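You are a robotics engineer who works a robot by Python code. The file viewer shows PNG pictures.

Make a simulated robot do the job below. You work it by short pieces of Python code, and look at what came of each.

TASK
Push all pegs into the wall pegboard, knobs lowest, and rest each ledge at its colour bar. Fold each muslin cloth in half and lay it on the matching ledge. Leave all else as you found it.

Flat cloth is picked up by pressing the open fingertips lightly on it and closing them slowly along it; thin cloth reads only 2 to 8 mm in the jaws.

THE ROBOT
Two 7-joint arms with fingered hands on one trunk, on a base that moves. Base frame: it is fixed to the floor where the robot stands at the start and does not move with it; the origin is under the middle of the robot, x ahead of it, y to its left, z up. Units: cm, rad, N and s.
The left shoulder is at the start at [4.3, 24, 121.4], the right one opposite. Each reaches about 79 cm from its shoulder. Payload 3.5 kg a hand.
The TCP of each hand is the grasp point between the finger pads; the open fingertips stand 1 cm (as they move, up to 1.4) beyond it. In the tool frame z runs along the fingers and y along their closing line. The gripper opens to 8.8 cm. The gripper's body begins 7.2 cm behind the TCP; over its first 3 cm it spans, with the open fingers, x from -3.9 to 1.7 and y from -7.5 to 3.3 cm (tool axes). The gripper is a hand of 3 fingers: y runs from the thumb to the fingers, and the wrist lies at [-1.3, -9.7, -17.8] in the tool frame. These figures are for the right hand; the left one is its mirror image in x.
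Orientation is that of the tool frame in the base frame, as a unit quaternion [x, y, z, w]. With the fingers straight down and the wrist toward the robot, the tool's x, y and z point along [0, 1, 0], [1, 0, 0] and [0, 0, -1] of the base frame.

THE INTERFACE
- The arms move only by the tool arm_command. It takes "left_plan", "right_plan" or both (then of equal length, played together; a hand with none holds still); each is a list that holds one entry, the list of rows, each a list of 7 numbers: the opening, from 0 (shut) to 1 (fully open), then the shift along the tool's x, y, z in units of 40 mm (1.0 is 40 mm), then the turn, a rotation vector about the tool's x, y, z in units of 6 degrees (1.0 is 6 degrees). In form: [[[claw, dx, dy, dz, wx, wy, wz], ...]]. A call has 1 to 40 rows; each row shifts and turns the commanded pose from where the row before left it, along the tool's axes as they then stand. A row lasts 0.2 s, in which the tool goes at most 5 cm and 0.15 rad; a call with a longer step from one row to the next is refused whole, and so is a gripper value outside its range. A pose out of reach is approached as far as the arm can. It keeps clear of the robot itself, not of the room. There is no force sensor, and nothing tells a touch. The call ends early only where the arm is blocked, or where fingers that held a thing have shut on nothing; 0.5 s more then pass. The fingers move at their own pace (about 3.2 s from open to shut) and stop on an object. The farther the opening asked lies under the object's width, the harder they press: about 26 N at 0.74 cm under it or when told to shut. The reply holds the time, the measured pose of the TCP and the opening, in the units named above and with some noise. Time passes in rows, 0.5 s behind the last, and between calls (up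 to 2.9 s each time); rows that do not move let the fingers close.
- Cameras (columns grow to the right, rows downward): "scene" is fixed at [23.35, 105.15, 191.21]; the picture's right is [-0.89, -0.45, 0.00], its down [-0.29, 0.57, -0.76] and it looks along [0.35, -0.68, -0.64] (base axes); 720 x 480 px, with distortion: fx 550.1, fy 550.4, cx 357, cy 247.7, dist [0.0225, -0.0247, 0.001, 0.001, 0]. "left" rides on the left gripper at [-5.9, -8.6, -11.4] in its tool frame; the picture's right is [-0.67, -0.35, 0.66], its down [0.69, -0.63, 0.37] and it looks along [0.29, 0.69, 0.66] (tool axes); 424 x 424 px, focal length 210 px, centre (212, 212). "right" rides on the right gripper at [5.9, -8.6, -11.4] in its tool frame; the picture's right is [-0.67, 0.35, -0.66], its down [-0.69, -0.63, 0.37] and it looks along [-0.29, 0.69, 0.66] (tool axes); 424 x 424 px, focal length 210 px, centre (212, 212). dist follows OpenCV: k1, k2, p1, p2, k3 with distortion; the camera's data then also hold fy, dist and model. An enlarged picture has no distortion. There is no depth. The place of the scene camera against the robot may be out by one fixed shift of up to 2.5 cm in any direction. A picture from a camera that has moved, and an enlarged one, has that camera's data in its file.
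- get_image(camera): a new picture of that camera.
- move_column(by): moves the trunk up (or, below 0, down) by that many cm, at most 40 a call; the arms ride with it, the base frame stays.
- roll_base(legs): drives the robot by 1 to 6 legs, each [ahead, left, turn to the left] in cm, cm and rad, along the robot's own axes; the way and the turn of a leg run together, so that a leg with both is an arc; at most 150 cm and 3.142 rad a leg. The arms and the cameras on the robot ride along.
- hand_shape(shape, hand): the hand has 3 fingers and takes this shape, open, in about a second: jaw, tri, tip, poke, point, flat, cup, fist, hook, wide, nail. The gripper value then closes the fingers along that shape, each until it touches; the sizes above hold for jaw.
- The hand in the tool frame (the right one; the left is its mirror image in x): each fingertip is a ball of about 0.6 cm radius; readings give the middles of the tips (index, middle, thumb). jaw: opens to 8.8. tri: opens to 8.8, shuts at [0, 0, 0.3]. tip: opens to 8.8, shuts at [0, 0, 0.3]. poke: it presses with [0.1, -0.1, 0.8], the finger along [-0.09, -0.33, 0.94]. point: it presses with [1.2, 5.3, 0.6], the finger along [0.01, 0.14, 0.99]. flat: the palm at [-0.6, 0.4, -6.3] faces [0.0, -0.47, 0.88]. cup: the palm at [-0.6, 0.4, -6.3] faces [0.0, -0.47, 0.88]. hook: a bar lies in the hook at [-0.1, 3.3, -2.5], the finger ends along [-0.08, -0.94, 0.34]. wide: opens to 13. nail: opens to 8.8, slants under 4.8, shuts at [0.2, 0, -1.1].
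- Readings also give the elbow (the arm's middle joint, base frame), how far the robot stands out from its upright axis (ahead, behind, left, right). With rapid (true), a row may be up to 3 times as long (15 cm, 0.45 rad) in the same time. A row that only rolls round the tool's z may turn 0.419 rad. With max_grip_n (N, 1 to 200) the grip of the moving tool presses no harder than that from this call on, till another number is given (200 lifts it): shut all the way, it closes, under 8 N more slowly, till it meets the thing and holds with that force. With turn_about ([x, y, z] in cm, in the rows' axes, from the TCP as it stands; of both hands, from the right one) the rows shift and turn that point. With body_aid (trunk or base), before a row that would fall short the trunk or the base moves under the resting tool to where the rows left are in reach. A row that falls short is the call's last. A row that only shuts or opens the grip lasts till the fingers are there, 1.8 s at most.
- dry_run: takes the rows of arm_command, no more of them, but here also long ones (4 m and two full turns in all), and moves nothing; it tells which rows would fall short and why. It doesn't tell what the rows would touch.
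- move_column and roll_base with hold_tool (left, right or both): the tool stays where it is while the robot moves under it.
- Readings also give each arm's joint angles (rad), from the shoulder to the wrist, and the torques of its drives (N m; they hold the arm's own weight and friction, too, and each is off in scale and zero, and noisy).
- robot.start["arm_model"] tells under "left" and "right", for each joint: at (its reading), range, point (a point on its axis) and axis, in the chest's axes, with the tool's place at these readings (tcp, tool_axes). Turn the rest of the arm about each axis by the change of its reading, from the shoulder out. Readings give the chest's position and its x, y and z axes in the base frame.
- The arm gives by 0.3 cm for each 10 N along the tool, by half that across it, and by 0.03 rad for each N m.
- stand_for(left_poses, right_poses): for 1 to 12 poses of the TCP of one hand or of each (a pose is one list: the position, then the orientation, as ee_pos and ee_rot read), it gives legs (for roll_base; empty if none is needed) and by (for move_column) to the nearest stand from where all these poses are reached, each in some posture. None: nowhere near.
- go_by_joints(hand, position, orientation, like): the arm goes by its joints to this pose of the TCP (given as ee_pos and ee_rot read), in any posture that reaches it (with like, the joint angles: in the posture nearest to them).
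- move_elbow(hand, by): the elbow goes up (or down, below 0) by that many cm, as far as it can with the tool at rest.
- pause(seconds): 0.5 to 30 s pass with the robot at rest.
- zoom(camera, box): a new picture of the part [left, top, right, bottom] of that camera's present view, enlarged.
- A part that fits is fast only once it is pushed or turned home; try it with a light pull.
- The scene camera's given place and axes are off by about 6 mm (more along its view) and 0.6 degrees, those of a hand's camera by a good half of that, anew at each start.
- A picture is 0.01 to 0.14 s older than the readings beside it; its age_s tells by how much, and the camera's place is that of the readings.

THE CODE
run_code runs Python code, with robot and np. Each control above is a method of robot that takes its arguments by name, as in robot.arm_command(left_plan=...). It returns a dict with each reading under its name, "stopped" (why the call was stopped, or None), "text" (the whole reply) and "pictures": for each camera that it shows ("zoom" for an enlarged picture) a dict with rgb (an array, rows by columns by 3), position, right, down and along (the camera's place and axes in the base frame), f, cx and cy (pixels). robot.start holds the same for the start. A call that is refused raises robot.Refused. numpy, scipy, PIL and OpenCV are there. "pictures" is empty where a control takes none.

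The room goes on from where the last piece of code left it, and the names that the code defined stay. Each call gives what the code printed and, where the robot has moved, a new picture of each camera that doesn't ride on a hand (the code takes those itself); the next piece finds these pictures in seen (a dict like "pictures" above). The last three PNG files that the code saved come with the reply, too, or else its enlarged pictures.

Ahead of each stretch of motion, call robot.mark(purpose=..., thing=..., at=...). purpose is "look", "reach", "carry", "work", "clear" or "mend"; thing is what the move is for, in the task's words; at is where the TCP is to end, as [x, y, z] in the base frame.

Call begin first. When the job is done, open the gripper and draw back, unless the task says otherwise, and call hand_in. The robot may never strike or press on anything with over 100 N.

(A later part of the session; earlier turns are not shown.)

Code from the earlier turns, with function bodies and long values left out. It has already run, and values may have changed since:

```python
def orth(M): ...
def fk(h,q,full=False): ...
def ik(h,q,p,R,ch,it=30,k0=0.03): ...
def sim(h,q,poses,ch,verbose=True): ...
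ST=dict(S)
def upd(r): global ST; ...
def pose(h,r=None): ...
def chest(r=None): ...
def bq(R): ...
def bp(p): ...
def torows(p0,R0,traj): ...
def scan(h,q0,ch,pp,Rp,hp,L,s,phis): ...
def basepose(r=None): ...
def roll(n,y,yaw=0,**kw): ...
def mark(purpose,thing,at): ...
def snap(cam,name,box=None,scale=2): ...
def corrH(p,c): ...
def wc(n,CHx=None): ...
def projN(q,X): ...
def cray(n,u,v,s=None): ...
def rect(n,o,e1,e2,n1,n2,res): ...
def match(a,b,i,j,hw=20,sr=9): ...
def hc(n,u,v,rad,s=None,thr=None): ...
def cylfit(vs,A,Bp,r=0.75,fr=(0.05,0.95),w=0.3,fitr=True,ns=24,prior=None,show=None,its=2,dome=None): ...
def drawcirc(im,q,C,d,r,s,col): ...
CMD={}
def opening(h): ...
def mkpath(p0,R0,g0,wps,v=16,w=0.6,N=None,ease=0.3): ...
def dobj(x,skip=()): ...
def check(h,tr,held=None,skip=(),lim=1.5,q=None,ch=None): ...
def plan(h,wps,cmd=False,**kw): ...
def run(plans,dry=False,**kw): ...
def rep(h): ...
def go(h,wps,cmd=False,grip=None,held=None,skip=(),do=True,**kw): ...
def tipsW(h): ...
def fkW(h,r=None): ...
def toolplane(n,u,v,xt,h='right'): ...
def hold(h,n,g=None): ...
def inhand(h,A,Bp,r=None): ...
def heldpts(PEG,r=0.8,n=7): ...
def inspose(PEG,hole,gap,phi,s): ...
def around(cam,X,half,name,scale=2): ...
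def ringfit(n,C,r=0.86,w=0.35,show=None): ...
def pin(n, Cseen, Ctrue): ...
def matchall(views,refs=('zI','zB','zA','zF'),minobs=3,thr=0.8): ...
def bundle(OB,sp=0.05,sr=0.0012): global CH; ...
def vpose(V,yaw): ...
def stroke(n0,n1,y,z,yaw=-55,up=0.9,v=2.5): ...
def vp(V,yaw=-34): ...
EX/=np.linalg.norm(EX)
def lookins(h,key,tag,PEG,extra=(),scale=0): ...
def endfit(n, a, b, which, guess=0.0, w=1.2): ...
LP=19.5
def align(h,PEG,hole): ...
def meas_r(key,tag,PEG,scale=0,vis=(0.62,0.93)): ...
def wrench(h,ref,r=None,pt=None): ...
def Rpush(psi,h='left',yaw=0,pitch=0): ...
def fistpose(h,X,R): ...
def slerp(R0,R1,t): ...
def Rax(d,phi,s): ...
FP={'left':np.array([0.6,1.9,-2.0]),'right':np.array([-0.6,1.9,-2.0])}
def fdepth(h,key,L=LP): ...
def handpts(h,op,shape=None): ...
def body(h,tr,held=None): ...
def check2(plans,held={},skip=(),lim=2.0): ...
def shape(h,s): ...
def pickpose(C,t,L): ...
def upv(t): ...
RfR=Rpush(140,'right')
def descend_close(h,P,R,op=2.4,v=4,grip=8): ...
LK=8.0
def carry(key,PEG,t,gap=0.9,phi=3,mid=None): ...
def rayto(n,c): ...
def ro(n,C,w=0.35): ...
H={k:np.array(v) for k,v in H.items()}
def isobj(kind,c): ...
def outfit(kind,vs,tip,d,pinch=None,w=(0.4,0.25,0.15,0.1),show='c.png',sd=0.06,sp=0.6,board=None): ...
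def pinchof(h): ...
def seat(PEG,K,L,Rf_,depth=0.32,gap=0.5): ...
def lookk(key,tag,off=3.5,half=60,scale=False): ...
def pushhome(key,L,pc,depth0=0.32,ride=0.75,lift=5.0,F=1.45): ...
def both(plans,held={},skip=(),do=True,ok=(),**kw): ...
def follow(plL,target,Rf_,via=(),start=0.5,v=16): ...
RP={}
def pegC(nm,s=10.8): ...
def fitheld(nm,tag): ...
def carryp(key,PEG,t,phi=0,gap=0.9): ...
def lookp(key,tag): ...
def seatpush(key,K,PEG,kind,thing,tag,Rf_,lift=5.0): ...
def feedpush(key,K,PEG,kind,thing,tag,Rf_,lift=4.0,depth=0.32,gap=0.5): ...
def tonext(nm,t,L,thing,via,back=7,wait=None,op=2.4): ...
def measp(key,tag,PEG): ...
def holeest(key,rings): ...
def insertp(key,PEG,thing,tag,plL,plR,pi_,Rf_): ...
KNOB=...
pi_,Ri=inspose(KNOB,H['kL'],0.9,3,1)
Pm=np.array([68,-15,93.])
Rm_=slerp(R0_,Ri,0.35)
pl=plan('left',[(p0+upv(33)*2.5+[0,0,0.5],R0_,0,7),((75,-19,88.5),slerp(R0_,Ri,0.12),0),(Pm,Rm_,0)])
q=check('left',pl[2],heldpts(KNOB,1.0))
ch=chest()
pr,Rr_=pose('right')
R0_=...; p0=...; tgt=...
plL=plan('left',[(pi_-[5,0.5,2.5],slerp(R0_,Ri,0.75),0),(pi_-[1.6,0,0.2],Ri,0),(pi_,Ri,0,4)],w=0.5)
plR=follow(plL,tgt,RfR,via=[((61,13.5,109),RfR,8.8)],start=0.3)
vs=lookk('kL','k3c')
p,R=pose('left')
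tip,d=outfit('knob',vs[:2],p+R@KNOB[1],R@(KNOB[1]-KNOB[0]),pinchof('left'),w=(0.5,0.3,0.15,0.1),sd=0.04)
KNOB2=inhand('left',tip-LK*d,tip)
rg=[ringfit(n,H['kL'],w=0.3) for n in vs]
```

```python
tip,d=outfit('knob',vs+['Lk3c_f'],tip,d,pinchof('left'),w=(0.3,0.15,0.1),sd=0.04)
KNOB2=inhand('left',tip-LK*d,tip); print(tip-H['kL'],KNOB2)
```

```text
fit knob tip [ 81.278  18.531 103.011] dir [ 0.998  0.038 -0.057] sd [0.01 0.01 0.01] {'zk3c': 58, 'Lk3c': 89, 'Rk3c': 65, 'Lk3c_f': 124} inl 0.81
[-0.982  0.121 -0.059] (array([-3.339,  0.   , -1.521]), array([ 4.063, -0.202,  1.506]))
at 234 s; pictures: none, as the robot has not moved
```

View /workdir/runs/start0/c.png

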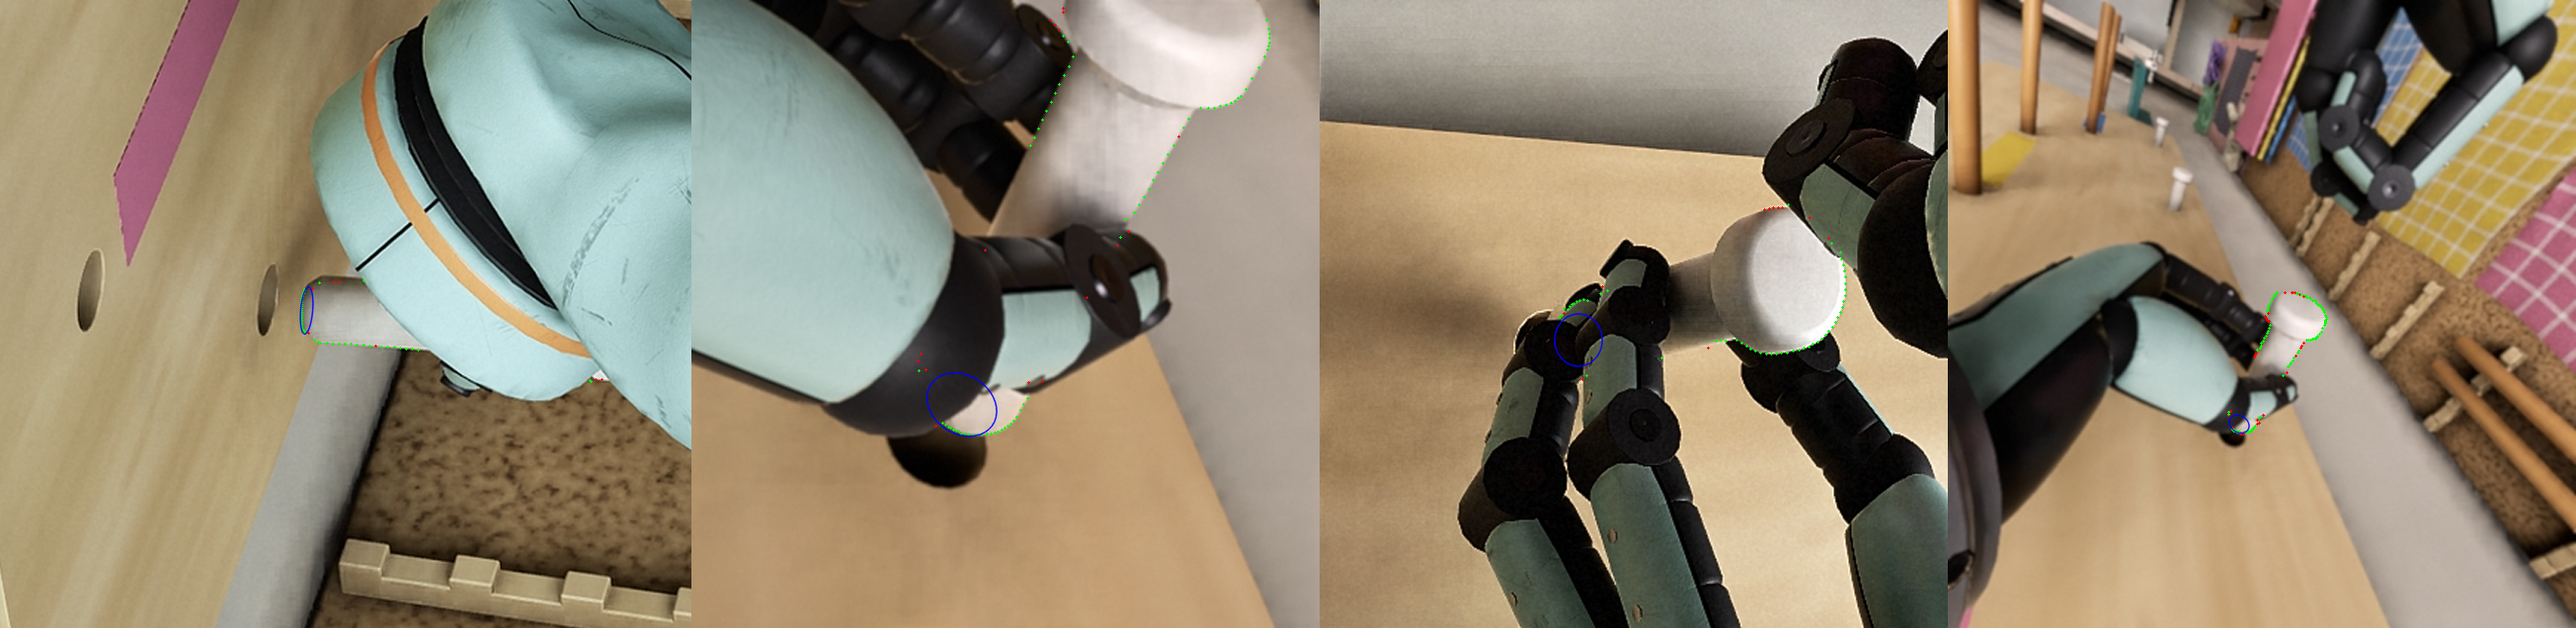

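```python
K=np.array([82.26,18.45,103.05])
ph,Rh=align('left',KNOB2,K); mark('work','knob',ph)
run({'left':plan('left',[(ph-0.25*EX,Rh,0,1.2)],w=0.1)})
vs=lookk('kL','k3d'); p,R=pose('left')
tip,d=outfit('knob',vs+['Lk3d_f'],p+R@KNOB2[1],R@(KNOB2[1]-KNOB2[0]),pinchof('left'),w=(0.3,0.15,0.1),sd=0.03,sp=0.2)
KNOB3=inhand('left',tip-LK*d,tip); o=tip-K; print(o,KNOB3)
if np.linalg.norm(o[1:])<0.3 and o[0]<-0.03:
    pc=feedpush('kL',K,KNOB3,'knob','knob','k3e',RfR,lift=5.0)
```

```text
left t 235.1 p [ 77.69  18.4  102.9 ] err [ 0.01  0.03 -0.01] [-0.2  0.4 -0. ] open 1.26 q [ 1.37  1.03 -1.27  1.29  2.44 -1.02 -1.14] tq [14.12, 5.08, 5.89, -0.29, 0.26, 0.21, -0.02] tips [[-0.53, 0.99, 0.3], [0.9, 1.12, 0.23], [0.09, -1.21, 0.2]]
fit knob tip [ 82.033  18.468 102.926] dir [ 1.    -0.005 -0.016] sd [0.01 0.01 0.01] {'zk3d': 46, 'Lk3d': 94, 'Rk3d': 71, 'Lk3d_f': 126} inl 0.81
[-0.227  0.018 -0.124] (array([-3.333, -0.002, -1.513]), array([ 4.038, -0.192,  1.589]))
left rows 4 ikerr 0.00 step 0.02 q [ 1.35  1.   -1.22  1.24  2.41 -1.06 -1.13] elb [ 47.  41. 122.] near: {('held', 'board'): (-0.8, 2)}
right rows 9 ikerr 0.00 step 0.03 q [ 1.73  0.09 -1.68  1.2   0.76 -1.01 -0.38] elb [ 51. -14. 123.] near: {}
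arms: {('held', 'mpip'): (0.1, 8), ('held', 'ipip'): (0.3, 8), ('held', 'thumb'): (0.9, 8), ('held', 'thip'): (1.4, 8), ('ipip', 'thip'): (1.6, 8), ('idip', 'thip'): (1.6, 8)}
dry: ok
left t 237.4 p [ 78.25  18.39 103.01] err [ 0.03  0.05 -0.04] [-0.2  0.5  0. ] open 1.26 q [ 1.37  1.01 -1.26  1.25  2.45 -1.04 -1.15] tq [14.25, 4.82, 6.0, -0.27, 0.27, 0.29, -0.02] tips [[-0.53, 0.99, 0.3], [0.9, 1.12, 0.23], [-0.04, -1.31, 0.16]]
right t 237.4 p [ 76.09  16.82 104.15] err [ 0.01  0.03 -0.06] [-0.3 -0.1  0. ] open 0.0 q [ 1.74  0.09 -1.7   1.21  0.77 -1.01 -0.36] tq [14.08, 5.14, 4.46, -1.14, -0.32, -0.29, 0.07] tips [[0.48, -0.43, -4.87], [-0.81, -0.59, -4.77], [1.55, 1.47, -1.59]]
fit knob tip [ 82.626  18.515 103.027] dir [ 1.     0.006 -0.016] sd [0.04 0.06 0.06] {'zk3e': 6, 'Lk3e': 78} inl 0.71
offset [ 0.366  0.065 -0.023] F [ 0.5 -0.4 -0.1] fist [-0.532  0.03  -0.086] (array([-3.314,  0.031, -1.48 ]), array([ 4.065, -0.245,  1.597]))
left rows 16 ikerr 0.00 step 0.03 q [ 1.38  0.98 -1.09  1.2   2.39 -1.23 -1.01] elb [ 47.  40. 123.] near: {}
right rows 19 ikerr 0.00 step 0.03 q [ 1.7   0.02 -1.67  0.92  0.78 -0.8  -0.6 ] elb [ 50. -13. 121.] near: {}
arms: {('idip', 'thip'): (0.2, 7), ('ipip', 'thip'): (0.8, 10), ('idx', 'thumb'): (0.9, 7), ('idip', 'thumb'): (1.1, 10), ('ipip', 'dip'): (1.2, 10), ('idx', 'thip'): (1.2, 12)}
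dry: ok
left t 243.0 p [ 78.96  18.25 108.03] err [-0.01 -0.09 -0.02] [-0.1  0.3 -0.1] open 3.03 q [ 1.47  0.99 -1.27  1.16  2.52 -1.16 -1.11] tq [14.62, 5.24, 5.68, -0.04, 0.19, 0.3, -0.01] tips [[-0.52, 2.01, 0.34], [1.07, 2.02, 0.33], [0.03, -2.15, 0.16]]
right t 243.0 p [ 79.57  17.12 104.16] err [-1.34  0.34 -0.05] [-0.2  0.6  1.3] open 0.0 q [ 1.73  0.04 -1.72  0.97  0.81 -0.79 -0.56] tq [17.36, 15.2, 2.87, -9.86, -1.84, -2.05, -0.05] tips [[0.48, -0.43, -4.87], [-0.74, -0.53, -4.91], [1.55, 1.47, -1.59]]
F [24.   0.8  1.2] depth 3.26
at 243 s; pictures: scene, c.png
```

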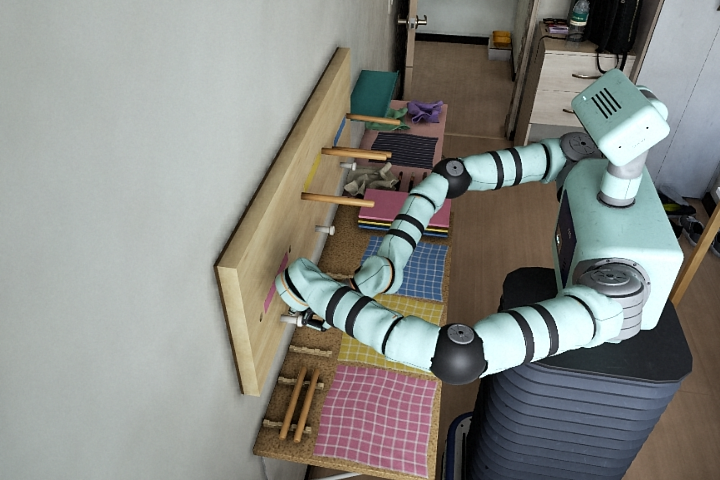

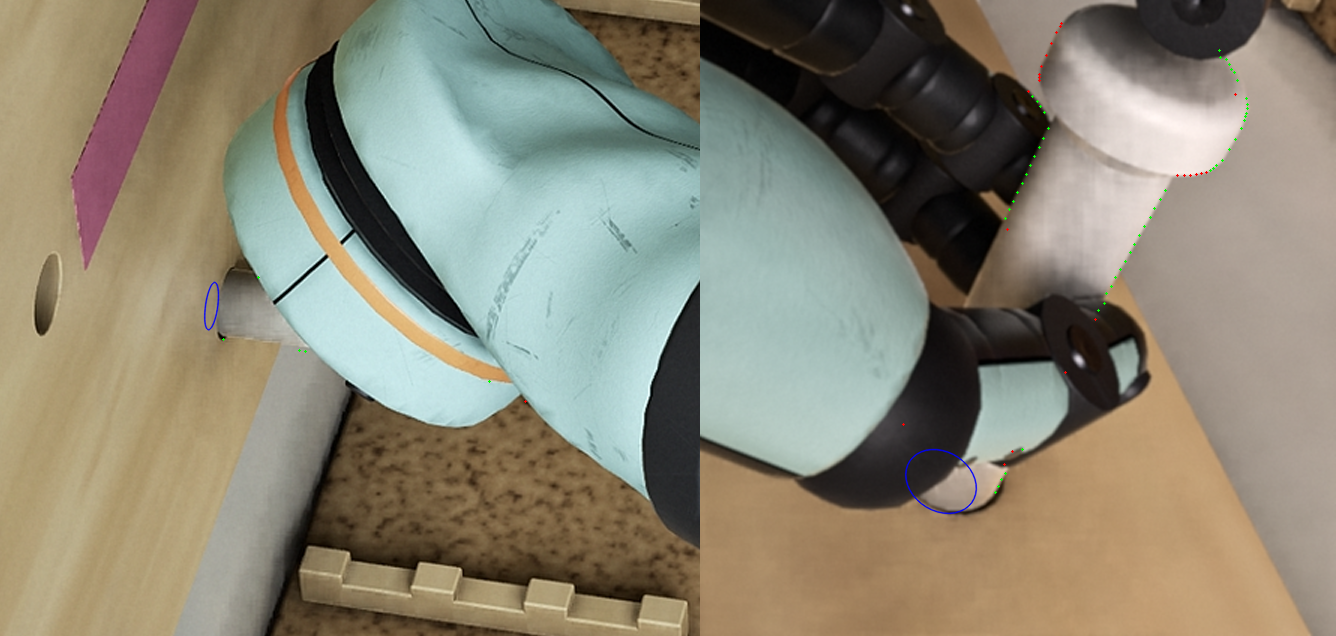

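```python
r,Pk,Rk=tonext('A1',12,12,'peg',via=[((76.5,24,109.5),0.08),((72,27,101),0.45),((72.5,24,91),0.9)],wait=(60,6,108))
if r:
    around('scene',pegC('A1'),55,'zA1',0); snap('left','LA1',None,0)
    tip,d=outfit('peg',['zA1','LA1'],*RP['A1'],w=(0.4,0.2,0.1),sp=0.3,sd=0.02); print(tip-RP['A1'][0],d)
```

```text
left rows 20 ikerr 0.00 step 0.41 q [ 0.96  0.76 -1.28  1.41  0.52 -1.14  1.61] elb [ 44.  38. 109.] near: {}
right rows 15 ikerr 0.00 step 0.11 q [ 1.71  0.45 -1.61  2.15  0.9  -1.73  0.07] elb [ 52. -25. 126.] near: {('thip', 'kL'): (0.83, 1), ('thumb', 'kL'): (0.39, 1), ('ipip', 'kL'): (-1.02, 0), ('mpip', 'kL'): (-1.3, 0), ('dip', 'kL'): (0.4, 0)}
arms: {}
dry: ok
left t 248.2 p [76.22 22.25 82.39] err [ 0.07  0.09 -0.01] [-0.1 -0.  -0. ] open 2.44 q [ 0.98  0.8  -1.32  1.46  0.53 -1.16  1.66] tq [12.28, 5.07, 5.38, 1.71, -0.36, -0.16, -0.02] tips [[-0.56, 1.87, 0.23], [0.85, 1.81, 0.27], [0.01, -1.84, 0.2]]
right t 248.2 p [ 60.1    5.95 108.04] err [ 0.1  -0.05  0.04] [-0.2  0.2  0. ] open 0.0 q [ 1.81  0.44 -1.66  2.17  0.94 -1.72  0.16] tq [11.48, 4.19, 5.02, -0.53, -0.35, -0.29, 0.01] tips [[0.48, -0.43, -4.87], [-0.81, -0.58, -4.74], [1.55, 1.47, -1.59]]
fit peg tip [76.745 32.694 79.849] dir [ 0.004  1.    -0.   ] sd [0.01 0.01 0.01] {'zA1': 260, 'LA1': 242} inl 0.94
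[ 0.011 -0.    -0.001] [ 0.004  1.    -0.   ]
at 248 s; pictures: scene, c.png
```

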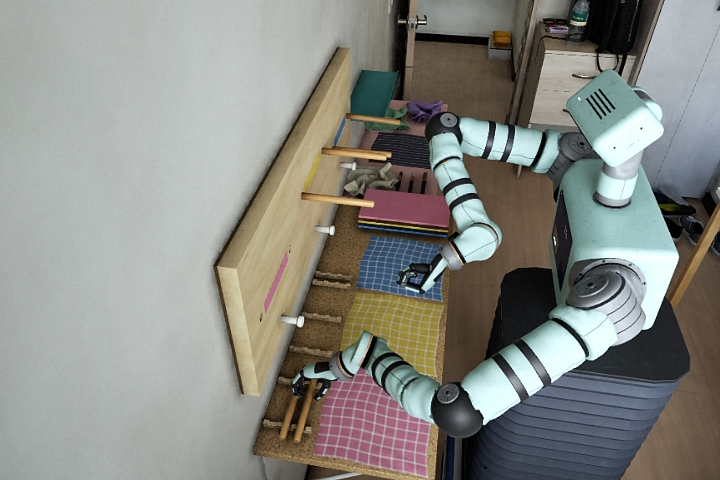

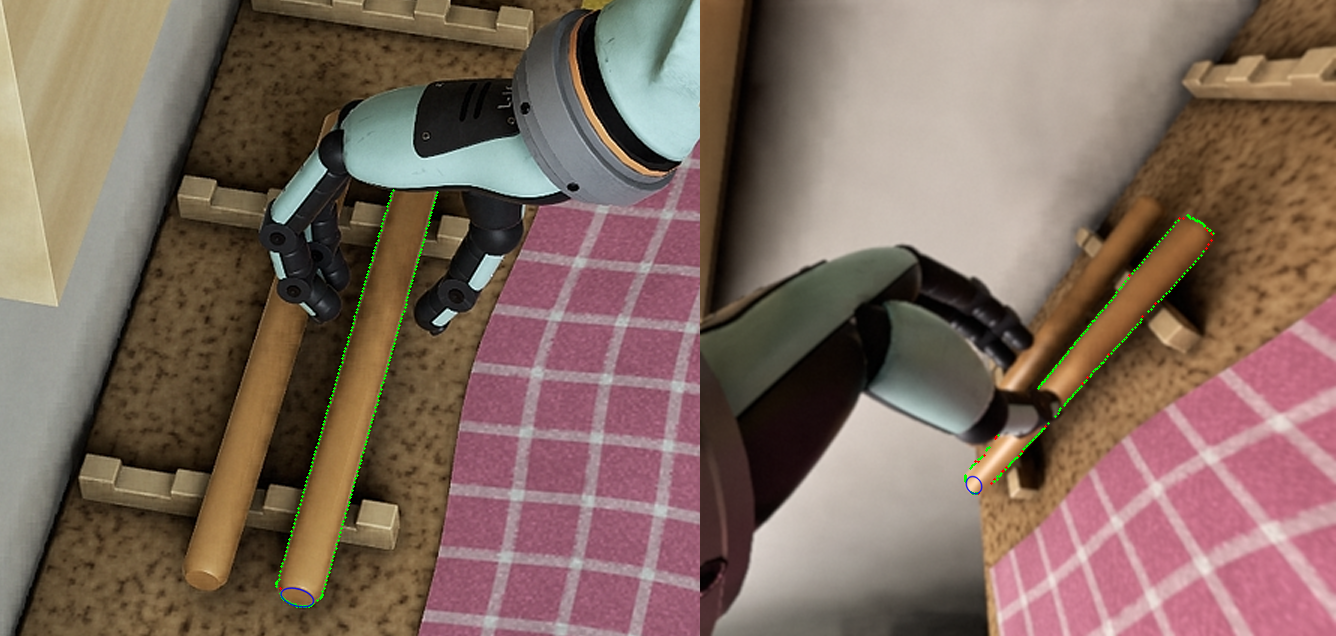

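```python
print(ST['t'],pose('left')[0])
mark('reach','peg',Pk)
descend_close('left',Pk,Rk,2.4)
PEG=fitheld('A1','A1b')
plL,pi_=carryp('pR',PEG,12)
tgt,_=fistpose('right',H['pR']-22.8*EX,RfR)
plR=follow(plL,tgt,RfR,via=[((55,0,113),RfR,8.8)],start=0.2)
both({'left':plL,'right':plR},held={'left':heldpts(PEG)},do=False)
```

```text
248.2 [76.221 22.252 82.39 ]
left t 251.0 p [76.7  22.16 79.97] err [ 0.03 -0.01  0.02] [ 0.   0.1 -0. ] open 0.96 q [ 0.96  0.74 -1.33  1.36  0.48 -1.09  1.66] tq [12.71, 4.46, 5.02, 1.24, -0.37, -0.09, -0.01] tips [[-0.54, 1.15, 0.27], [0.96, 1.09, 0.4], [-0.15, -1.34, 0.28]]
[[77.907 21.684 79.84 ]
 [77.811 23.178 80.008]
 [75.456 22.069 79.394]]
fit peg tip [76.277 32.672 79.791] dir [-0.037  0.999 -0.004] sd [0.01 0.01 0.01] {'zA1b': 222, 'LA1b': 228} inl 0.92
(array([-8.807,  0.28 , -1.713]), array([10.267, -0.46 ,  2.271]))
left rows 22 ikerr 0.00 step 0.23 q [ 1.6   0.96 -1.19  1.47  2.4  -1.31 -0.51] elb [ 48.  38. 128.] near: {('held', 'board'): (0.71, 21)}
right rows 22 ikerr 0.00 step 0.15 q [ 1.88  0.52 -1.5   2.14  1.1  -1.66 -0.02] elb [ 52. -25. 131.] near: {}
arms: {('held', 'mpip'): (1.0, 13), ('held', 'ipip'): (1.7, 13)}
dry: ok
at 251 s; pictures: scene, 490_zoom.png
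```

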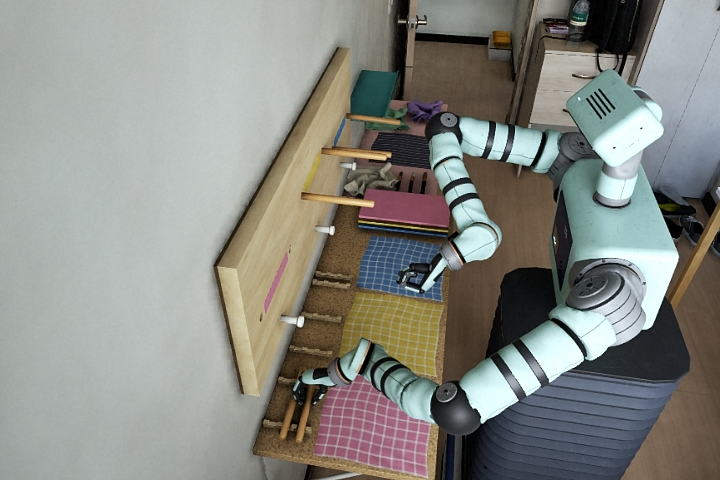

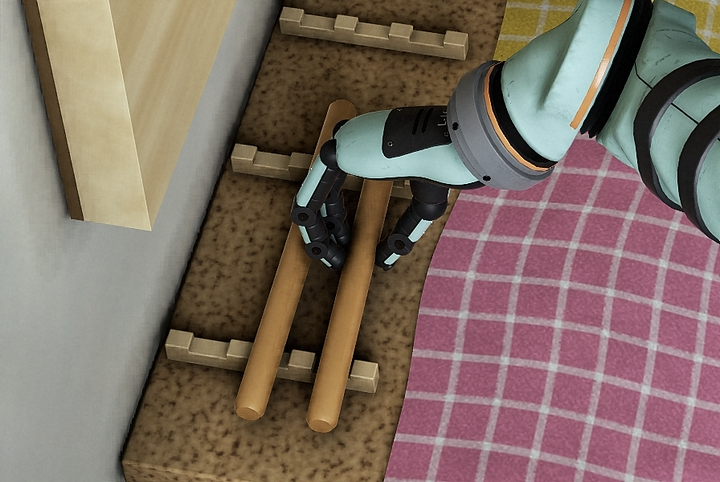

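```python
plR=follow(plL,tgt,RfR,via=[((54.5,-1,114),RfR,8.8,10),((56,2,115),RfR,8.8,5)],start=0.25)
res=insertp('pR',PEG,'peg','A1c',plL,plR,pi_,RfR); print(res)
```

```text
left rows 22 ikerr 0.00 step 0.23 q [ 1.6   0.96 -1.19  1.47  2.4  -1.31 -0.51] elb [ 48.  38. 128.] near: {('held', 'board'): (0.71, 21)}
right rows 22 ikerr 1.39 step 0.13 q [ 1.88  0.52 -1.5   2.14  1.1  -1.66 -0.01] elb [ 52. -25. 131.] near: {}
arms: {}
dry: ok
left t 256.4 p [ 70.59   8.3  114.22] err [-0.21 -0.01  0.03] [-0.1 -0.1  0.1] open 0.93 q [ 1.61  0.98 -1.19  1.5   2.39 -1.3  -0.49] tq [13.32, 4.1, 6.25, -0.4, 0.1, 0.34, -0.01] tips [[-0.54, 1.15, 0.27], [0.82, 1.13, 0.41], [-0.02, -1.3, 0.39]]
right t 256.4 p [ 61.44   6.81 115.15] err [0.02 0.05 0.01] [ 0.1 -0.1  0.1] open 0.0 q [ 1.19  0.22 -0.92  2.13  0.96 -2.15 -0.52] tq [10.33, 1.21, 4.28, 1.7, -0.45, -0.1, 0.01] tips [[0.48, -0.43, -4.87], [-0.81, -0.58, -4.74], [1.55, 1.47, -1.59]]
fit peg tip [ 81.092   8.618 113.601] dir [ 0.999  0.016 -0.045] sd [0.01 0.01 0.01] {'zA1ca': 166, 'LA1ca': 127, 'RA1ca': 179, 'LA1ca_f': 263} inl 0.71
offset [-1.128  0.248 -0.469] (array([-8.722,  0.315, -2.101]), array([10.133, -0.697,  2.771]))
ring zA1ca [ 82.22    8.449 114.086] r 0.844 53 50
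ring LA1ca [ 82.22    8.485 113.998] r 0.846 58 59
ring RA1ca [ 82.22    8.395 114.04 ] r 0.854 51 52
[ 82.22    8.425 114.049]
left t 258.0 p [ 71.48   8.25 114.15] err [ 0.04 -0.06 -0.05] [-0.1 -0.2 -0.4] open 0.93 q [ 1.6   0.97 -1.2   1.48  2.37 -1.26 -0.56] tq [14.68, 3.42, 6.2, -1.01, 0.23, 0.19, -0.01] tips [[-0.54, 1.15, 0.27], [0.82, 1.13, 0.41], [-0.02, -1.3, 0.39]]
fit peg tip [ 82.035   8.274 114.047] dir [ 1.    -0.01   0.005] sd [0.01 0.01 0.01] {'zA1cb': 177, 'LA1cb': 131, 'RA1cb': 180, 'LA1cb_f': 272} inl 0.79
offset [-0.185 -0.096 -0.023] (array([-8.698,  0.326, -2.079]), array([10.162, -0.676,  2.772]))
ring zA1cb [ 82.22    8.398 114.049] r 0.866 47 44
ring LA1cb [ 82.22    8.476 114.009] r 0.857 46 47
ring RA1cb [ 82.22    8.38  114.036] r 0.859 32 32
left rows 4 ikerr 0.00 step 0.01 q [ 1.59  0.95 -1.17  1.44  2.37 -1.29 -0.56] elb [ 48.  38. 128.] near: {('held', 'board'): (-0.47, 3)}
right rows 6 ikerr 0.00 step 0.04 q [ 1.23  0.29 -0.94  2.03  0.91 -1.96 -0.6 ] elb [ 50. -24. 112.] near: {}
arms: {('held', 'mpip'): (0.5, 5), ('held', 'ipip'): (0.7, 5), ('held', 'thumb'): (1.1, 5), ('held', 'thip'): (1.6, 5), ('held', 'dip'): (1.9, 5)}
dry: ok
left t 259.5 p [ 72.02   8.4  114.15] err [ 0.07 -0.06 -0.05] [ 0.  -0.2 -0.4] open 1.15 q [ 1.6   0.96 -1.2   1.46  2.38 -1.27 -0.58] tq [14.17, 4.15, 6.13, -0.66, 0.12, 0.31, 0.0] tips [[-0.54, 1.15, 0.27], [0.83, 0.99, 0.37], [-0.03, -1.25, 0.17]]
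right t 259.5 p [ 64.54   6.83 115.09] err [-0.01 -0.05  0.04] [ 0.1 -0.1  0.1] open 0.0 q [ 1.22  0.27 -0.92  2.04  0.91 -1.98 -0.62] tq [11.52, 1.58, 4.51, 1.65, -0.38, -0.1, 0.02] tips [[0.48, -0.43, -4.87], [-0.81, -0.58, -4.74], [1.55, 1.47, -1.59]]
fit peg tip [ 82.535   8.468 114.048] dir [ 1.    -0.008 -0.001] sd [0.01 0.01 0.01] {'zA1cc': 120, 'LA1cc': 102, 'RA1cc': 126, 'LA1cc_f': 231} inl 0.73
offset [ 0.315  0.044 -0.001] F [ 0.8 -0.2 -0.1] fist [-0.502 -0.124 -0.043] (array([-8.709,  0.325, -2.196]), array([10.121, -0.706,  2.764]))
left rows 15 ikerr 0.00 step 0.04 q [ 1.62  0.91 -1.09  1.35  2.41 -1.44 -0.51] elb [ 49.  36. 128.] near: {}
right rows 19 ikerr 0.00 step 0.03 q [ 1.29  0.34 -0.95  1.88  0.87 -1.73 -0.72] elb [ 51. -25. 114.] near: {}
arms: {}
dry: ok
left t 265.6 p [ 72.75   8.43 118.04] err [ 0.05 -0.03 -0.16] [ 0.  -0.5 -0.4] open 2.89 q [ 1.66  0.92 -1.17  1.33  2.46 -1.39 -0.57] tq [14.3, 3.51, 5.84, -0.36, 0.14, 0.3, 0.0] tips [[-0.49, 2.02, 0.32], [0.93, 2.06, 0.3], [-0.02, -2.12, 0.37]]
right t 265.6 p [ 68.01   7.1  115.22] err [-1.37  0.23  0.17] [0.1 0.  1.1] open 0.0 q [ 1.25  0.32 -0.91  1.91  0.87 -1.77 -0.75] tq [12.07, 8.6, 7.95, -5.45, -2.98, -1.95, -0.01] tips [[0.48, -0.43, -4.87], [-0.76, -0.64, -4.88], [1.55, 1.47, -1.59]]
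F [22.2 -2.5  1.3] depth 3.25
((array([-8.698,  0.326, -2.079]), array([10.162, -0.676,  2.772])), array([ 82.22 ,   8.425, 114.049]), array([ 65.041,   6.879, 115.054]))
at 266 s; pictures: scene
```

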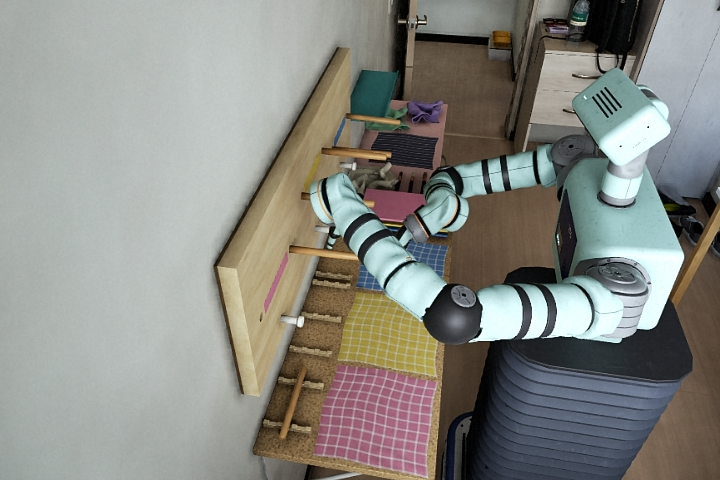

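```python
r,Pk,Rk=tonext('A2',14,12,'peg',via=[((71.5,14.5,119),0.05),((69,22,110),0.4),((71,24,97),0.8),((75,23,89),0.97)],wait=(59,14,115))
if r:
    around('scene',pegC('A2'),55,'zA2',0); snap('left','LA2',None,0)
    tip,d=outfit('peg',['zA2','LA2'],*RP['A2'],w=(0.4,0.2,0.1),sp=0.3,sd=0.02,show=None); e=tip-RP['A2'][0]; print(e,d)
    if np.linalg.norm(e)<0.15:
        mark('reach','peg',Pk); descend_close('left',Pk,Rk,2.4); PEG=fitheld('A2','A2b')
        plL,pi_=carryp('pL',PEG,14)
        tgt,_=fistpose('right',H['pL']-22.8*EX,RfR)
        plR=follow(plL,tgt,RfR,start=0.6)
        both({'left':plL,'right':plR},held={'left':heldpts(PEG)},do=False)
```

```text
left rows 21 ikerr 0.00 step 0.27 q [ 1.    0.69 -1.29  1.24  0.48 -1.03  1.57] elb [ 45.  36. 109.] near: {}
right rows 10 ikerr 0.00 step 0.06 q [ 1.31  0.05 -1.02  1.91  0.91 -2.12 -0.43] elb [ 49. -17. 112.] near: {('thumb', 'pR'): (0.85, 1), ('ipip', 'pR'): (-0.49, 0), ('mpip', 'pR'): (-0.82, 0), ('dip', 'pR'): (0.67, 0)}
arms: {}
dry: ok
left t 271.0 p [79.09 22.27 82.5 ] err [-0.27  0.1   0.11] [0.2 0.3 0.1] open 2.48 q [ 1.02  0.74 -1.33  1.33  0.5  -1.08  1.63] tq [12.67, 4.76, 5.26, 1.18, -0.35, -0.14, 0.01] tips [[-0.53, 1.78, 0.29], [0.97, 1.79, 0.36], [0.07, -1.81, 0.22]]
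right t 271.0 p [ 58.99  14.04 114.99] err [-0.01  0.04 -0.01] [ 0.2 -0.3 -0. ] open 0.0 q [ 1.38  0.07 -1.06  1.94  0.98 -2.16 -0.33] tq [10.56, 1.39, 4.77, 1.37, -0.41, -0.2, 0.05] tips [[0.48, -0.43, -4.87], [-0.78, -0.65, -4.87], [1.55, 1.47, -1.59]]
fit peg tip [80.055 32.662 79.808] dir [ 0.004  1.    -0.001] sd [0.01 0.01 0.02] {'zA2': 257, 'LA2': 207} inl 0.83
[ 0.02  -0.037 -0.032] [ 0.004  1.    -0.001]
left t 273.7 p [79.94 22.15 79.94] err [-0.03 -0.02 -0.02] [0.2 0.3 0.1] open 1.26 q [ 1.01  0.67 -1.34  1.19  0.44 -0.99  1.62] tq [13.55, 4.37, 4.84, 0.93, -0.38, -0.09, 0.01] tips [[-0.55, 1.11, 0.31], [1.01, 1.07, 0.32], [-0.04, -1.17, 0.15]]
[[81.121 21.68  79.796]
 [81.006 23.207 80.097]
 [78.843 22.144 79.512]]
fit peg tip [79.512 32.637 79.772] dir [-0.043  0.999 -0.005] sd [0.01 0.01 0.01] {'zA2b': 219, 'LA2b': 220} inl 0.85
(array([-8.831,  0.376, -1.73 ]), array([10.237, -0.451,  2.272]))
left rows 23 ikerr 0.00 step 0.36 q [ 1.45  1.29 -1.13  1.32  2.72 -1.6  -0.87] elb [ 42.  46. 127.] near: {('held', 'board'): (0.62, 22)}
right rows 23 ikerr 0.00 step 0.15 q [ 1.74 -0.18 -1.18  1.29  0.93 -1.68 -0.42] elb [ 47.  -7. 122.] near: {}
arms: {}
dry: ["right hand would fall short: row 23 (row 23: the arm would meet the robot's body; short by 1.0 cm and 0.0 rad; no clear posture reaches the last pose from here; it does with the base 7.1 cm ahead and 7.1 to the left; it does with the tool turned by [-0.052, 0.192, 0.175] rad about the base axes; with body_aid the robot looks for a place from which the rows are in reach)", 'left fingertips at the last pose, as now bent (base frame): [[59.2, 46.8, 113.7], [60.6, 47.1, 114.0], [59.1, 49.1, 113.9]]', 'right fingertips at the last pose, as now bent (base frame): [[46.6, 41.6, 115.2], [46.4, 42.4, 116.2], [49.6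, 42.8, 113.0]]']
at 274 s; pictures: scene, 522_zoom.png, 527_zoom.png
```

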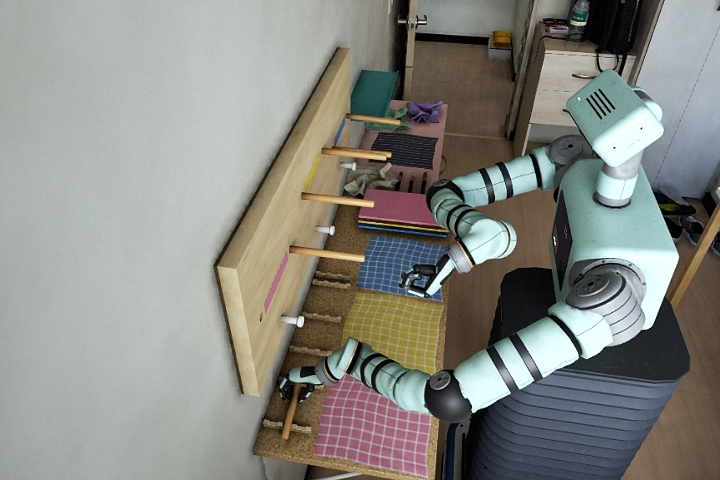

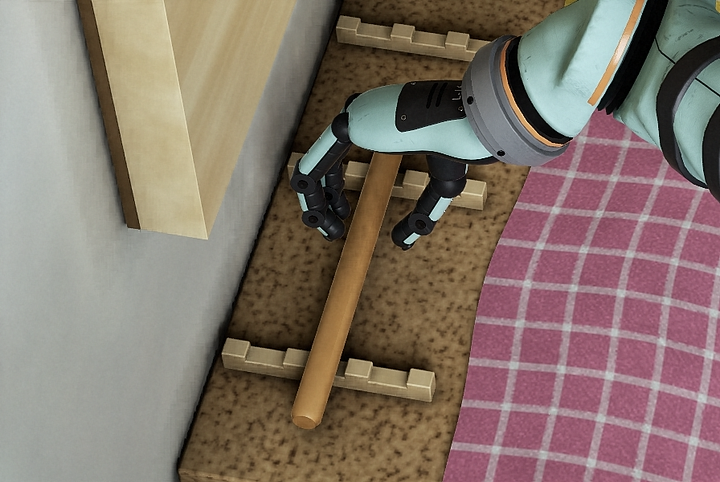

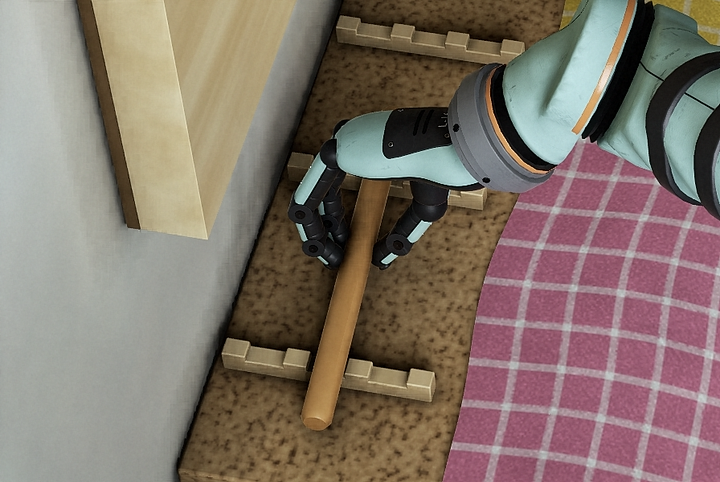

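```python
for psi,yaw,pit in[(140,0,0),(120,0,0),(100,0,0),(140,6,0),(120,6,0)]:
    Rf=Rpush(psi,'right',yaw,pit); pr,Rr_=pose('right')
    w=[(fistpose('right',H['pL']-x*EX,Rf)[0],Rf,8.8) for x in(22.3,19.5,15)]
    print(psi,yaw,end=' '); r=run({'right':plan('right',w)},dry=True)
print(FP)
```

```text
140 0 dry: ["right hand would fall short: row 4, 5 (row 4: the arm would meet the robot's body; short by 0.3 cm and 0.0 rad; no clear posture reaches the last pose from here; it does with the base 7.1 cm ahead and 7.1 to the left; it does with the tool turned by [-0.052, 0.192, 0.175] rad about the base axes; with body_aid the robot looks for a place from which the rows are in reach)", 'right fingertips at the last pose, as now bent (base frame): [[54.1, 43.8, 115.1], [53.8, 44.6, 116.1], [57.0, 45.1, 113.0]]']
120 0 dry: ok
100 0 dry: ok
140 6 dry: ok
120 6 dry: ok
{'left': array([ 0.6,  1.9, -2. ]), 'right': array([-0.6,  1.9, -2. ])}
at 274 s; pictures: scene
```

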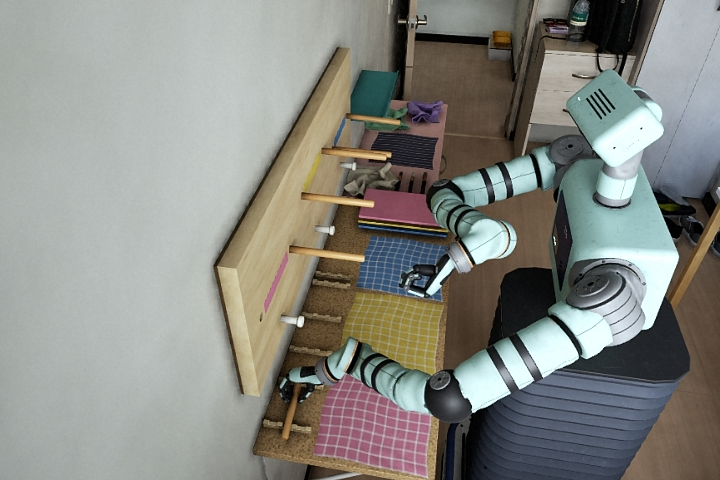

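```python
Rf2=Rpush(110,'right'); tgt,_=fistpose('right',H['pL']-22.8*EX,Rf2)
plR=follow(plL,tgt,Rf2,start=0.65)
res=insertp('pL',PEG,'peg','A2c',plL,plR,pi_,Rf2); print(res)
```

```text
left rows 23 ikerr 0.00 step 0.36 q [ 1.45  1.29 -1.13  1.32  2.72 -1.6  -0.87] elb [ 42.  46. 127.] near: {('held', 'board'): (0.62, 22)}
right rows 23 ikerr 0.00 step 0.14 q [ 1.54 -0.11 -1.23  1.47  0.46 -1.49 -0.01] elb [ 49. -10. 117.] near: {}
arms: {}
dry: ok
left t 278.8 p [ 70.8   28.59 114.09] err [-0.11  0.17 -0.11] [-0.3 -0.3  0. ] open 1.33 q [ 1.53  1.32 -1.26  1.35  2.77 -1.53 -0.93] tq [12.0, 3.76, 5.82, -0.96, 0.39, 0.13, -0.06] tips [[-0.55, 1.11, 0.31], [0.93, 1.09, 0.33], [0.02, -1.26, 0.17]]
right t 278.8 p [ 61.48  26.48 114.08] err [-0.03 -0.02 -0.09] [-0.3  0.1 -0.2] open 0.0 q [ 1.62 -0.08 -1.29  1.48  0.52 -1.5   0.08] tq [11.22, 3.25, 5.25, 1.04, -0.43, -0.13, 0.03] tips [[0.48, -0.43, -4.87], [-0.78, -0.65, -4.87], [1.55, 1.47, -1.59]]
fit peg tip [ 81.128  28.483 113.526] dir [ 0.998 -0.028 -0.055] sd [0.02 0.01 0.01] {'zA2ca': 97, 'LA2ca': 124, 'RA2ca': 220, 'LA2ca_f': 222} inl 0.78
offset [-1.182  0.063 -0.554] (array([-8.837, -0.059, -2.418]), array([ 9.972, -0.334,  2.717]))
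ring zA2ca [ 82.31   28.415 114.071] r 0.847 64 53
ring LA2ca [ 82.31   28.506 114.006] r 0.843 65 63
ring RA2ca [ 82.31   28.392 114.041] r 0.856 44 45
[ 82.31   28.433 114.05 ]
left t 280.2 p [ 71.68  28.27 114.1 ] err [-0.04 -0.01  0.05] [-0.1  0.1 -0. ] open 1.33 q [ 1.51  1.33 -1.25  1.37  2.71 -1.45 -0.95] tq [12.66, 3.8, 6.1, -1.07, 0.31, 0.24, 0.03] tips [[-0.55, 1.11, 0.31], [0.93, 1.09, 0.33], [0.02, -1.26, 0.17]]
fit peg tip [ 82.054  28.413 114.066] dir [ 1.    -0.002 -0.001] sd [0.01 0.01 0.01] {'zA2cb': 114, 'LA2cb': 131, 'RA2cb': 237, 'LA2cb_f': 245} inl 0.82
offset [-0.256 -0.007 -0.014] (array([-8.813, -0.033, -2.368]), array([10.003, -0.324,  2.743]))
ring zA2cb [ 82.31   28.371 114.039] r 0.870 54 48
ring LA2cb [ 82.31   28.491 113.989] r 0.857 43 43
ring RA2cb [ 82.31   28.388 114.048] r 0.878 41 39
left rows 4 ikerr 0.00 step 0.03 q [ 1.44  1.28 -1.13  1.32  2.66 -1.51 -0.91] elb [ 42.  46. 127.] near: {('held', 'board'): (-0.64, 3)}
right rows 6 ikerr 0.00 step 0.03 q [ 1.67 -0.05 -1.33  1.39  0.51 -1.35  0.07] elb [ 49. -11. 121.] near: {}
arms: {('held', 'mpip'): (0.6, 5), ('held', 'ipip'): (0.7, 5), ('held', 'thumb'): (1.0, 5), ('held', 'thip'): (1.5, 5)}
dry: ok
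left t 281.8 p [ 72.1   28.2  114.11] err [-0.2  -0.09  0.08] [-0.2  0.1 -0. ] open 1.22 q [ 1.52  1.31 -1.25  1.34  2.71 -1.46 -0.96] tq [12.22, 3.7, 6.09, -2.05, -0.16, 0.7, -0.16] tips [[-0.55, 1.11, 0.31], [0.93, 1.09, 0.33], [-0.25, -1.33, 0.14]]
right t 281.8 p [ 64.59  26.48 114.18] err [-0.04  0.    0.03] [ 0.1  0.1 -0.1] open 0.0 q [ 1.8  -0.02 -1.45  1.4   0.59 -1.33  0.22] tq [11.2, 4.89, 4.97, -0.8, -0.5, -0.19, 0.08] tips [[0.48, -0.43, -4.87], [-0.78, -0.65, -4.87], [1.55, 1.47, -1.59]]
fit peg tip [ 82.343  28.913 113.991] dir [ 0.998  0.055 -0.004] sd [0.01 0.01 0.01] {'zA2cc': 87, 'LA2cc': 134, 'RA2cc': 213, 'LA2cc_f': 250} inl 0.81
offset [ 0.033  0.479 -0.059] F [ 5.1  0.1 -1.2] fist [-0.28   0.626  0.032] (array([-8.909,  0.518, -2.366]), array([ 9.847, -0.89 ,  2.782]))
((array([-8.813, -0.033, -2.368]), array([10.003, -0.324,  2.743])), array([ 82.31 ,  28.433, 114.05 ]), array([ 65.13 ,  26.474, 114.146]))
at 282 s; pictures: scene
```

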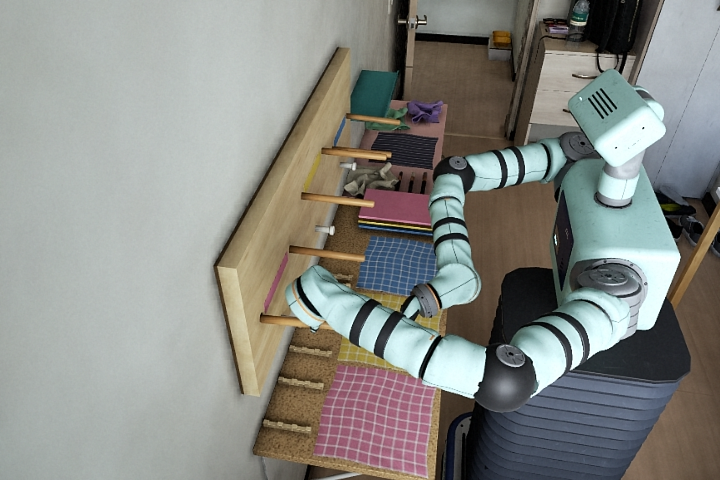

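View /workdir/runs/start0/c.png

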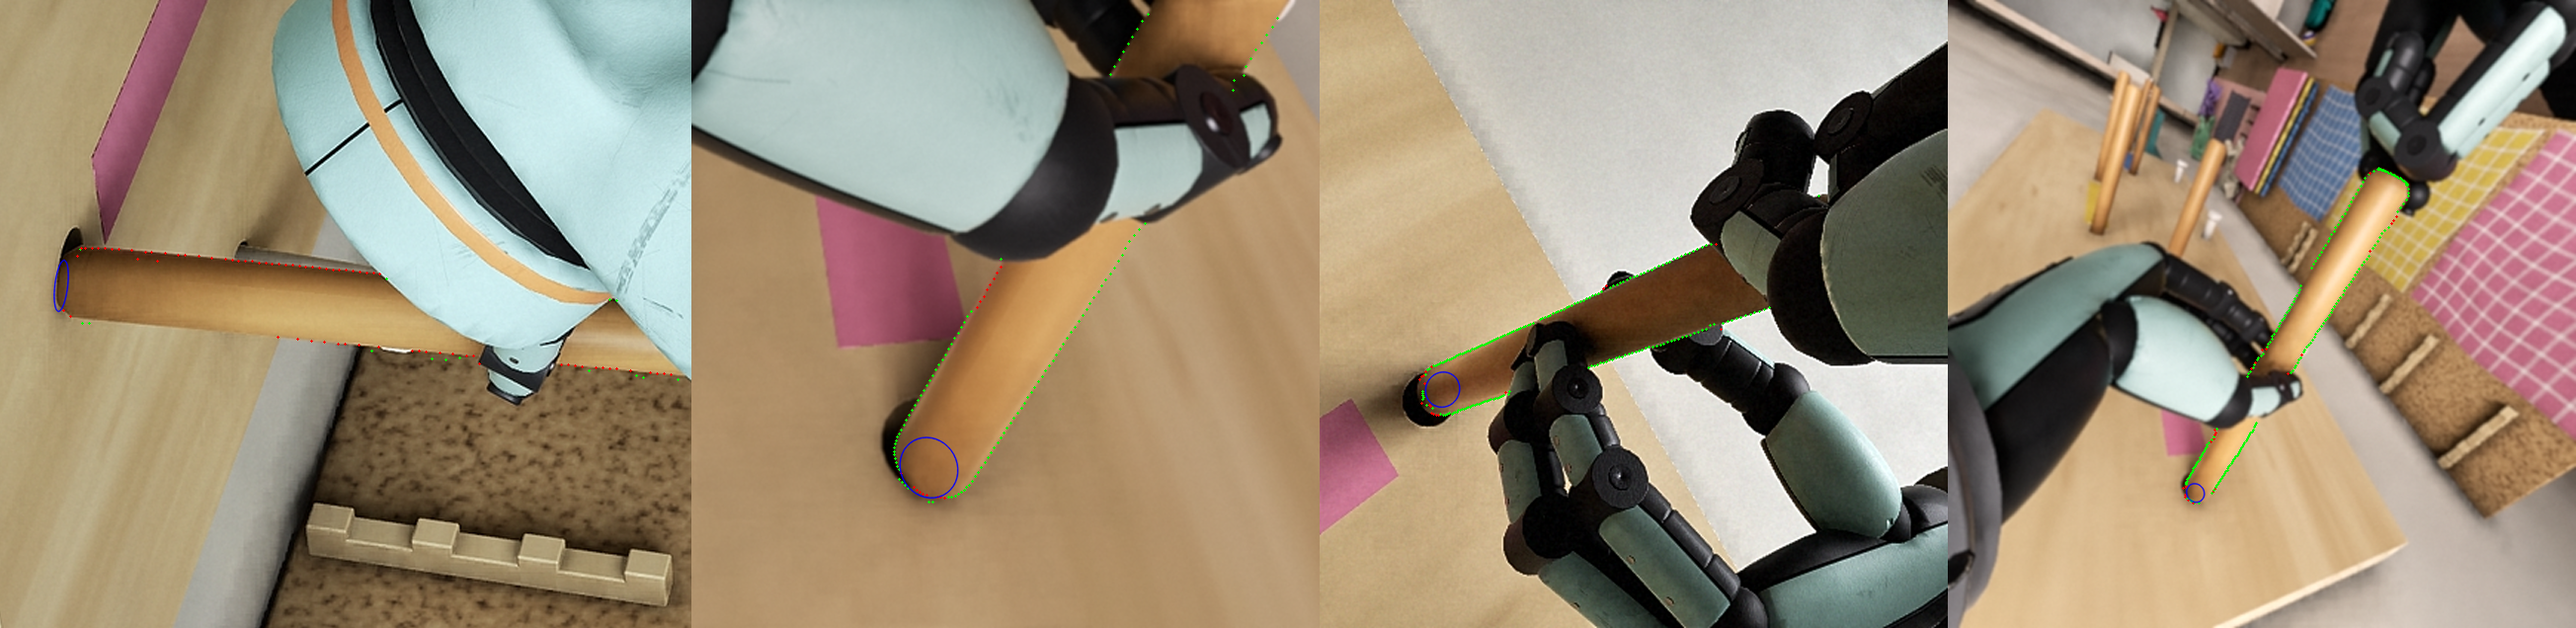

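```python
K=res[1]; p0,R0_=CMD['left']; pr,Rr_=CMD['right']
mark('mend','peg',p0-0.6*EX)
run({'left':(p0,R0_,[(p0-0.2*EX,R0_,0.),(p0-0.6*EX,R0_,0.)]),'right':(pr,Rr_,[(pr-0.5*EX,Rr_,1.),(pr-1.0*EX,Rr_,1.)])})
P2=(np.array([-8.9,0.4,-2.366]),np.array([9.87,-0.78,2.782]))
P2,_=measp('pL','A2d',P2); p,R=pose('left'); o=p+R@P2[1]-K; d=R@(P2[1]-P2[0])/LP; print(o,d)
```

```text
left t 282.8 p [ 71.71  28.25 114.05] err [ 0.02 -0.05  0.02] [-0.1  0.1 -0. ] open 1.18 q [ 1.51  1.33 -1.24  1.37  2.7  -1.45 -0.95] tq [12.0, 3.74, 5.86, -1.16, 0.37, 0.15, -0.03] tips [[-0.55, 1.11, 0.31], [0.93, 1.09, 0.33], [-0.13, -1.3, 0.14]]
right t 282.8 p [ 63.65  26.52 114.12] err [ 0.02  0.04 -0.03] [0.1 0.2 0. ] open 0.0 q [ 1.79 -0.03 -1.44  1.43  0.6  -1.37  0.23] tq [11.48, 4.08, 5.08, -0.81, -0.48, -0.16, 0.06] tips [[0.48, -0.43, -4.87], [-0.78, -0.65, -4.87], [1.55, 1.47, -1.59]]
fit peg tip [ 82.015  28.678 114.039] dir [1.    0.027 0.005] sd [0.01 0.01 0.01] {'zA2d': 115, 'LA2d': 131, 'RA2d': 208, 'LA2d_f': 268} inl 0.79
offset [-0.295  0.258 -0.041] (array([-8.898,  0.251, -2.291]), array([ 9.933, -0.61 ,  2.7  ]))
ring zA2d [ 82.31   28.352 114.027] r 0.879 53 44
ring LA2d [ 82.31   28.486 113.973] r 0.859 42 42
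ring RA2d [ 82.31   28.38  114.024] r 0.864 47 47
[-0.295  0.245 -0.011] [1.    0.027 0.005]
at 283 s; pictures: scene
```

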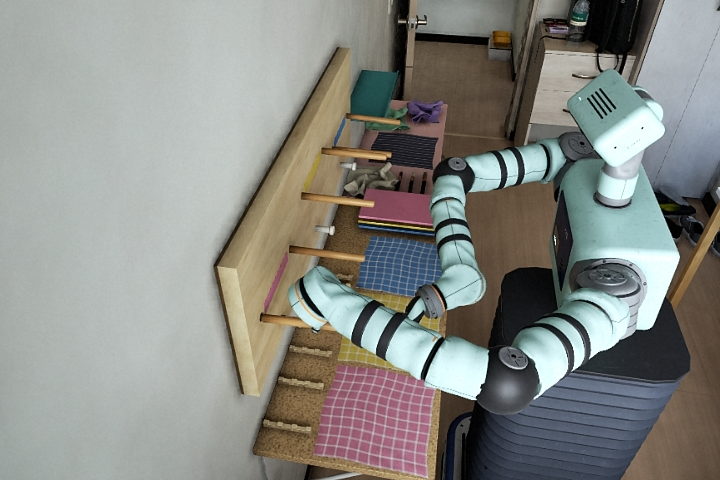

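```python
K=np.array([82.31,28.45,114.04])
pc=feedpush('pL',K,P2,'peg','peg','A2e',Rf2)
```

```text
left rows 4 ikerr 0.00 step 0.03 q [ 1.44  1.28 -1.13  1.33  2.65 -1.5  -0.91] elb [ 42.  46. 127.] near: {('held', 'board'): (-0.58, 3)}
right rows 4 ikerr 0.00 step 0.02 q [ 1.8  -0.01 -1.46  1.41  0.58 -1.32  0.22] elb [ 49. -11. 124.] near: {}
arms: {('held', 'mpip'): (0.6, 3), ('held', 'ipip'): (0.7, 3), ('held', 'thumb'): (0.9, 0), ('held', 'thip'): (1.2, 0), ('held', 'dip'): (1.9, 2)}
dry: ok
left t 284.1 p [ 72.07  27.97 114.05] err [-0.24 -0.07  0.02] [-0.2  0.1 -0. ] open 1.18 q [ 1.52  1.3  -1.24  1.34  2.7  -1.46 -0.95] tq [12.85, 3.57, 6.57, -2.35, -0.13, 0.84, -0.19] tips [[-0.55, 1.11, 0.31], [0.93, 1.09, 0.33], [-0.13, -1.3, 0.14]]
right t 284.1 p [ 64.56  26.06 114.11] err [-0.07 -0.04  0.06] [ 0.1  0.1 -0.1] open 0.0 q [ 1.79 -0.01 -1.44  1.42  0.58 -1.34  0.22] tq [11.21, 5.0, 4.88, -0.14, -0.54, -0.3, 0.1] tips [[0.48, -0.43, -4.87], [-0.78, -0.65, -4.87], [1.55, 1.47, -1.59]]
fit peg tip [ 82.333  28.018 113.997] dir [ 1.    -0.011 -0.001] sd [0.01 0.01 0.01] {'zA2e': 79, 'LA2e': 127, 'RA2e': 201, 'LA2e_f': 263} inl 0.78
offset [ 0.023 -0.432 -0.043] F [6.3 0.2 0.3] fist [-0.266 -0.182  0.02 ] (array([-8.926, -0.101, -2.378]), array([ 9.893, -0.227,  2.73 ]))
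at 284 s; pictures: scene
```

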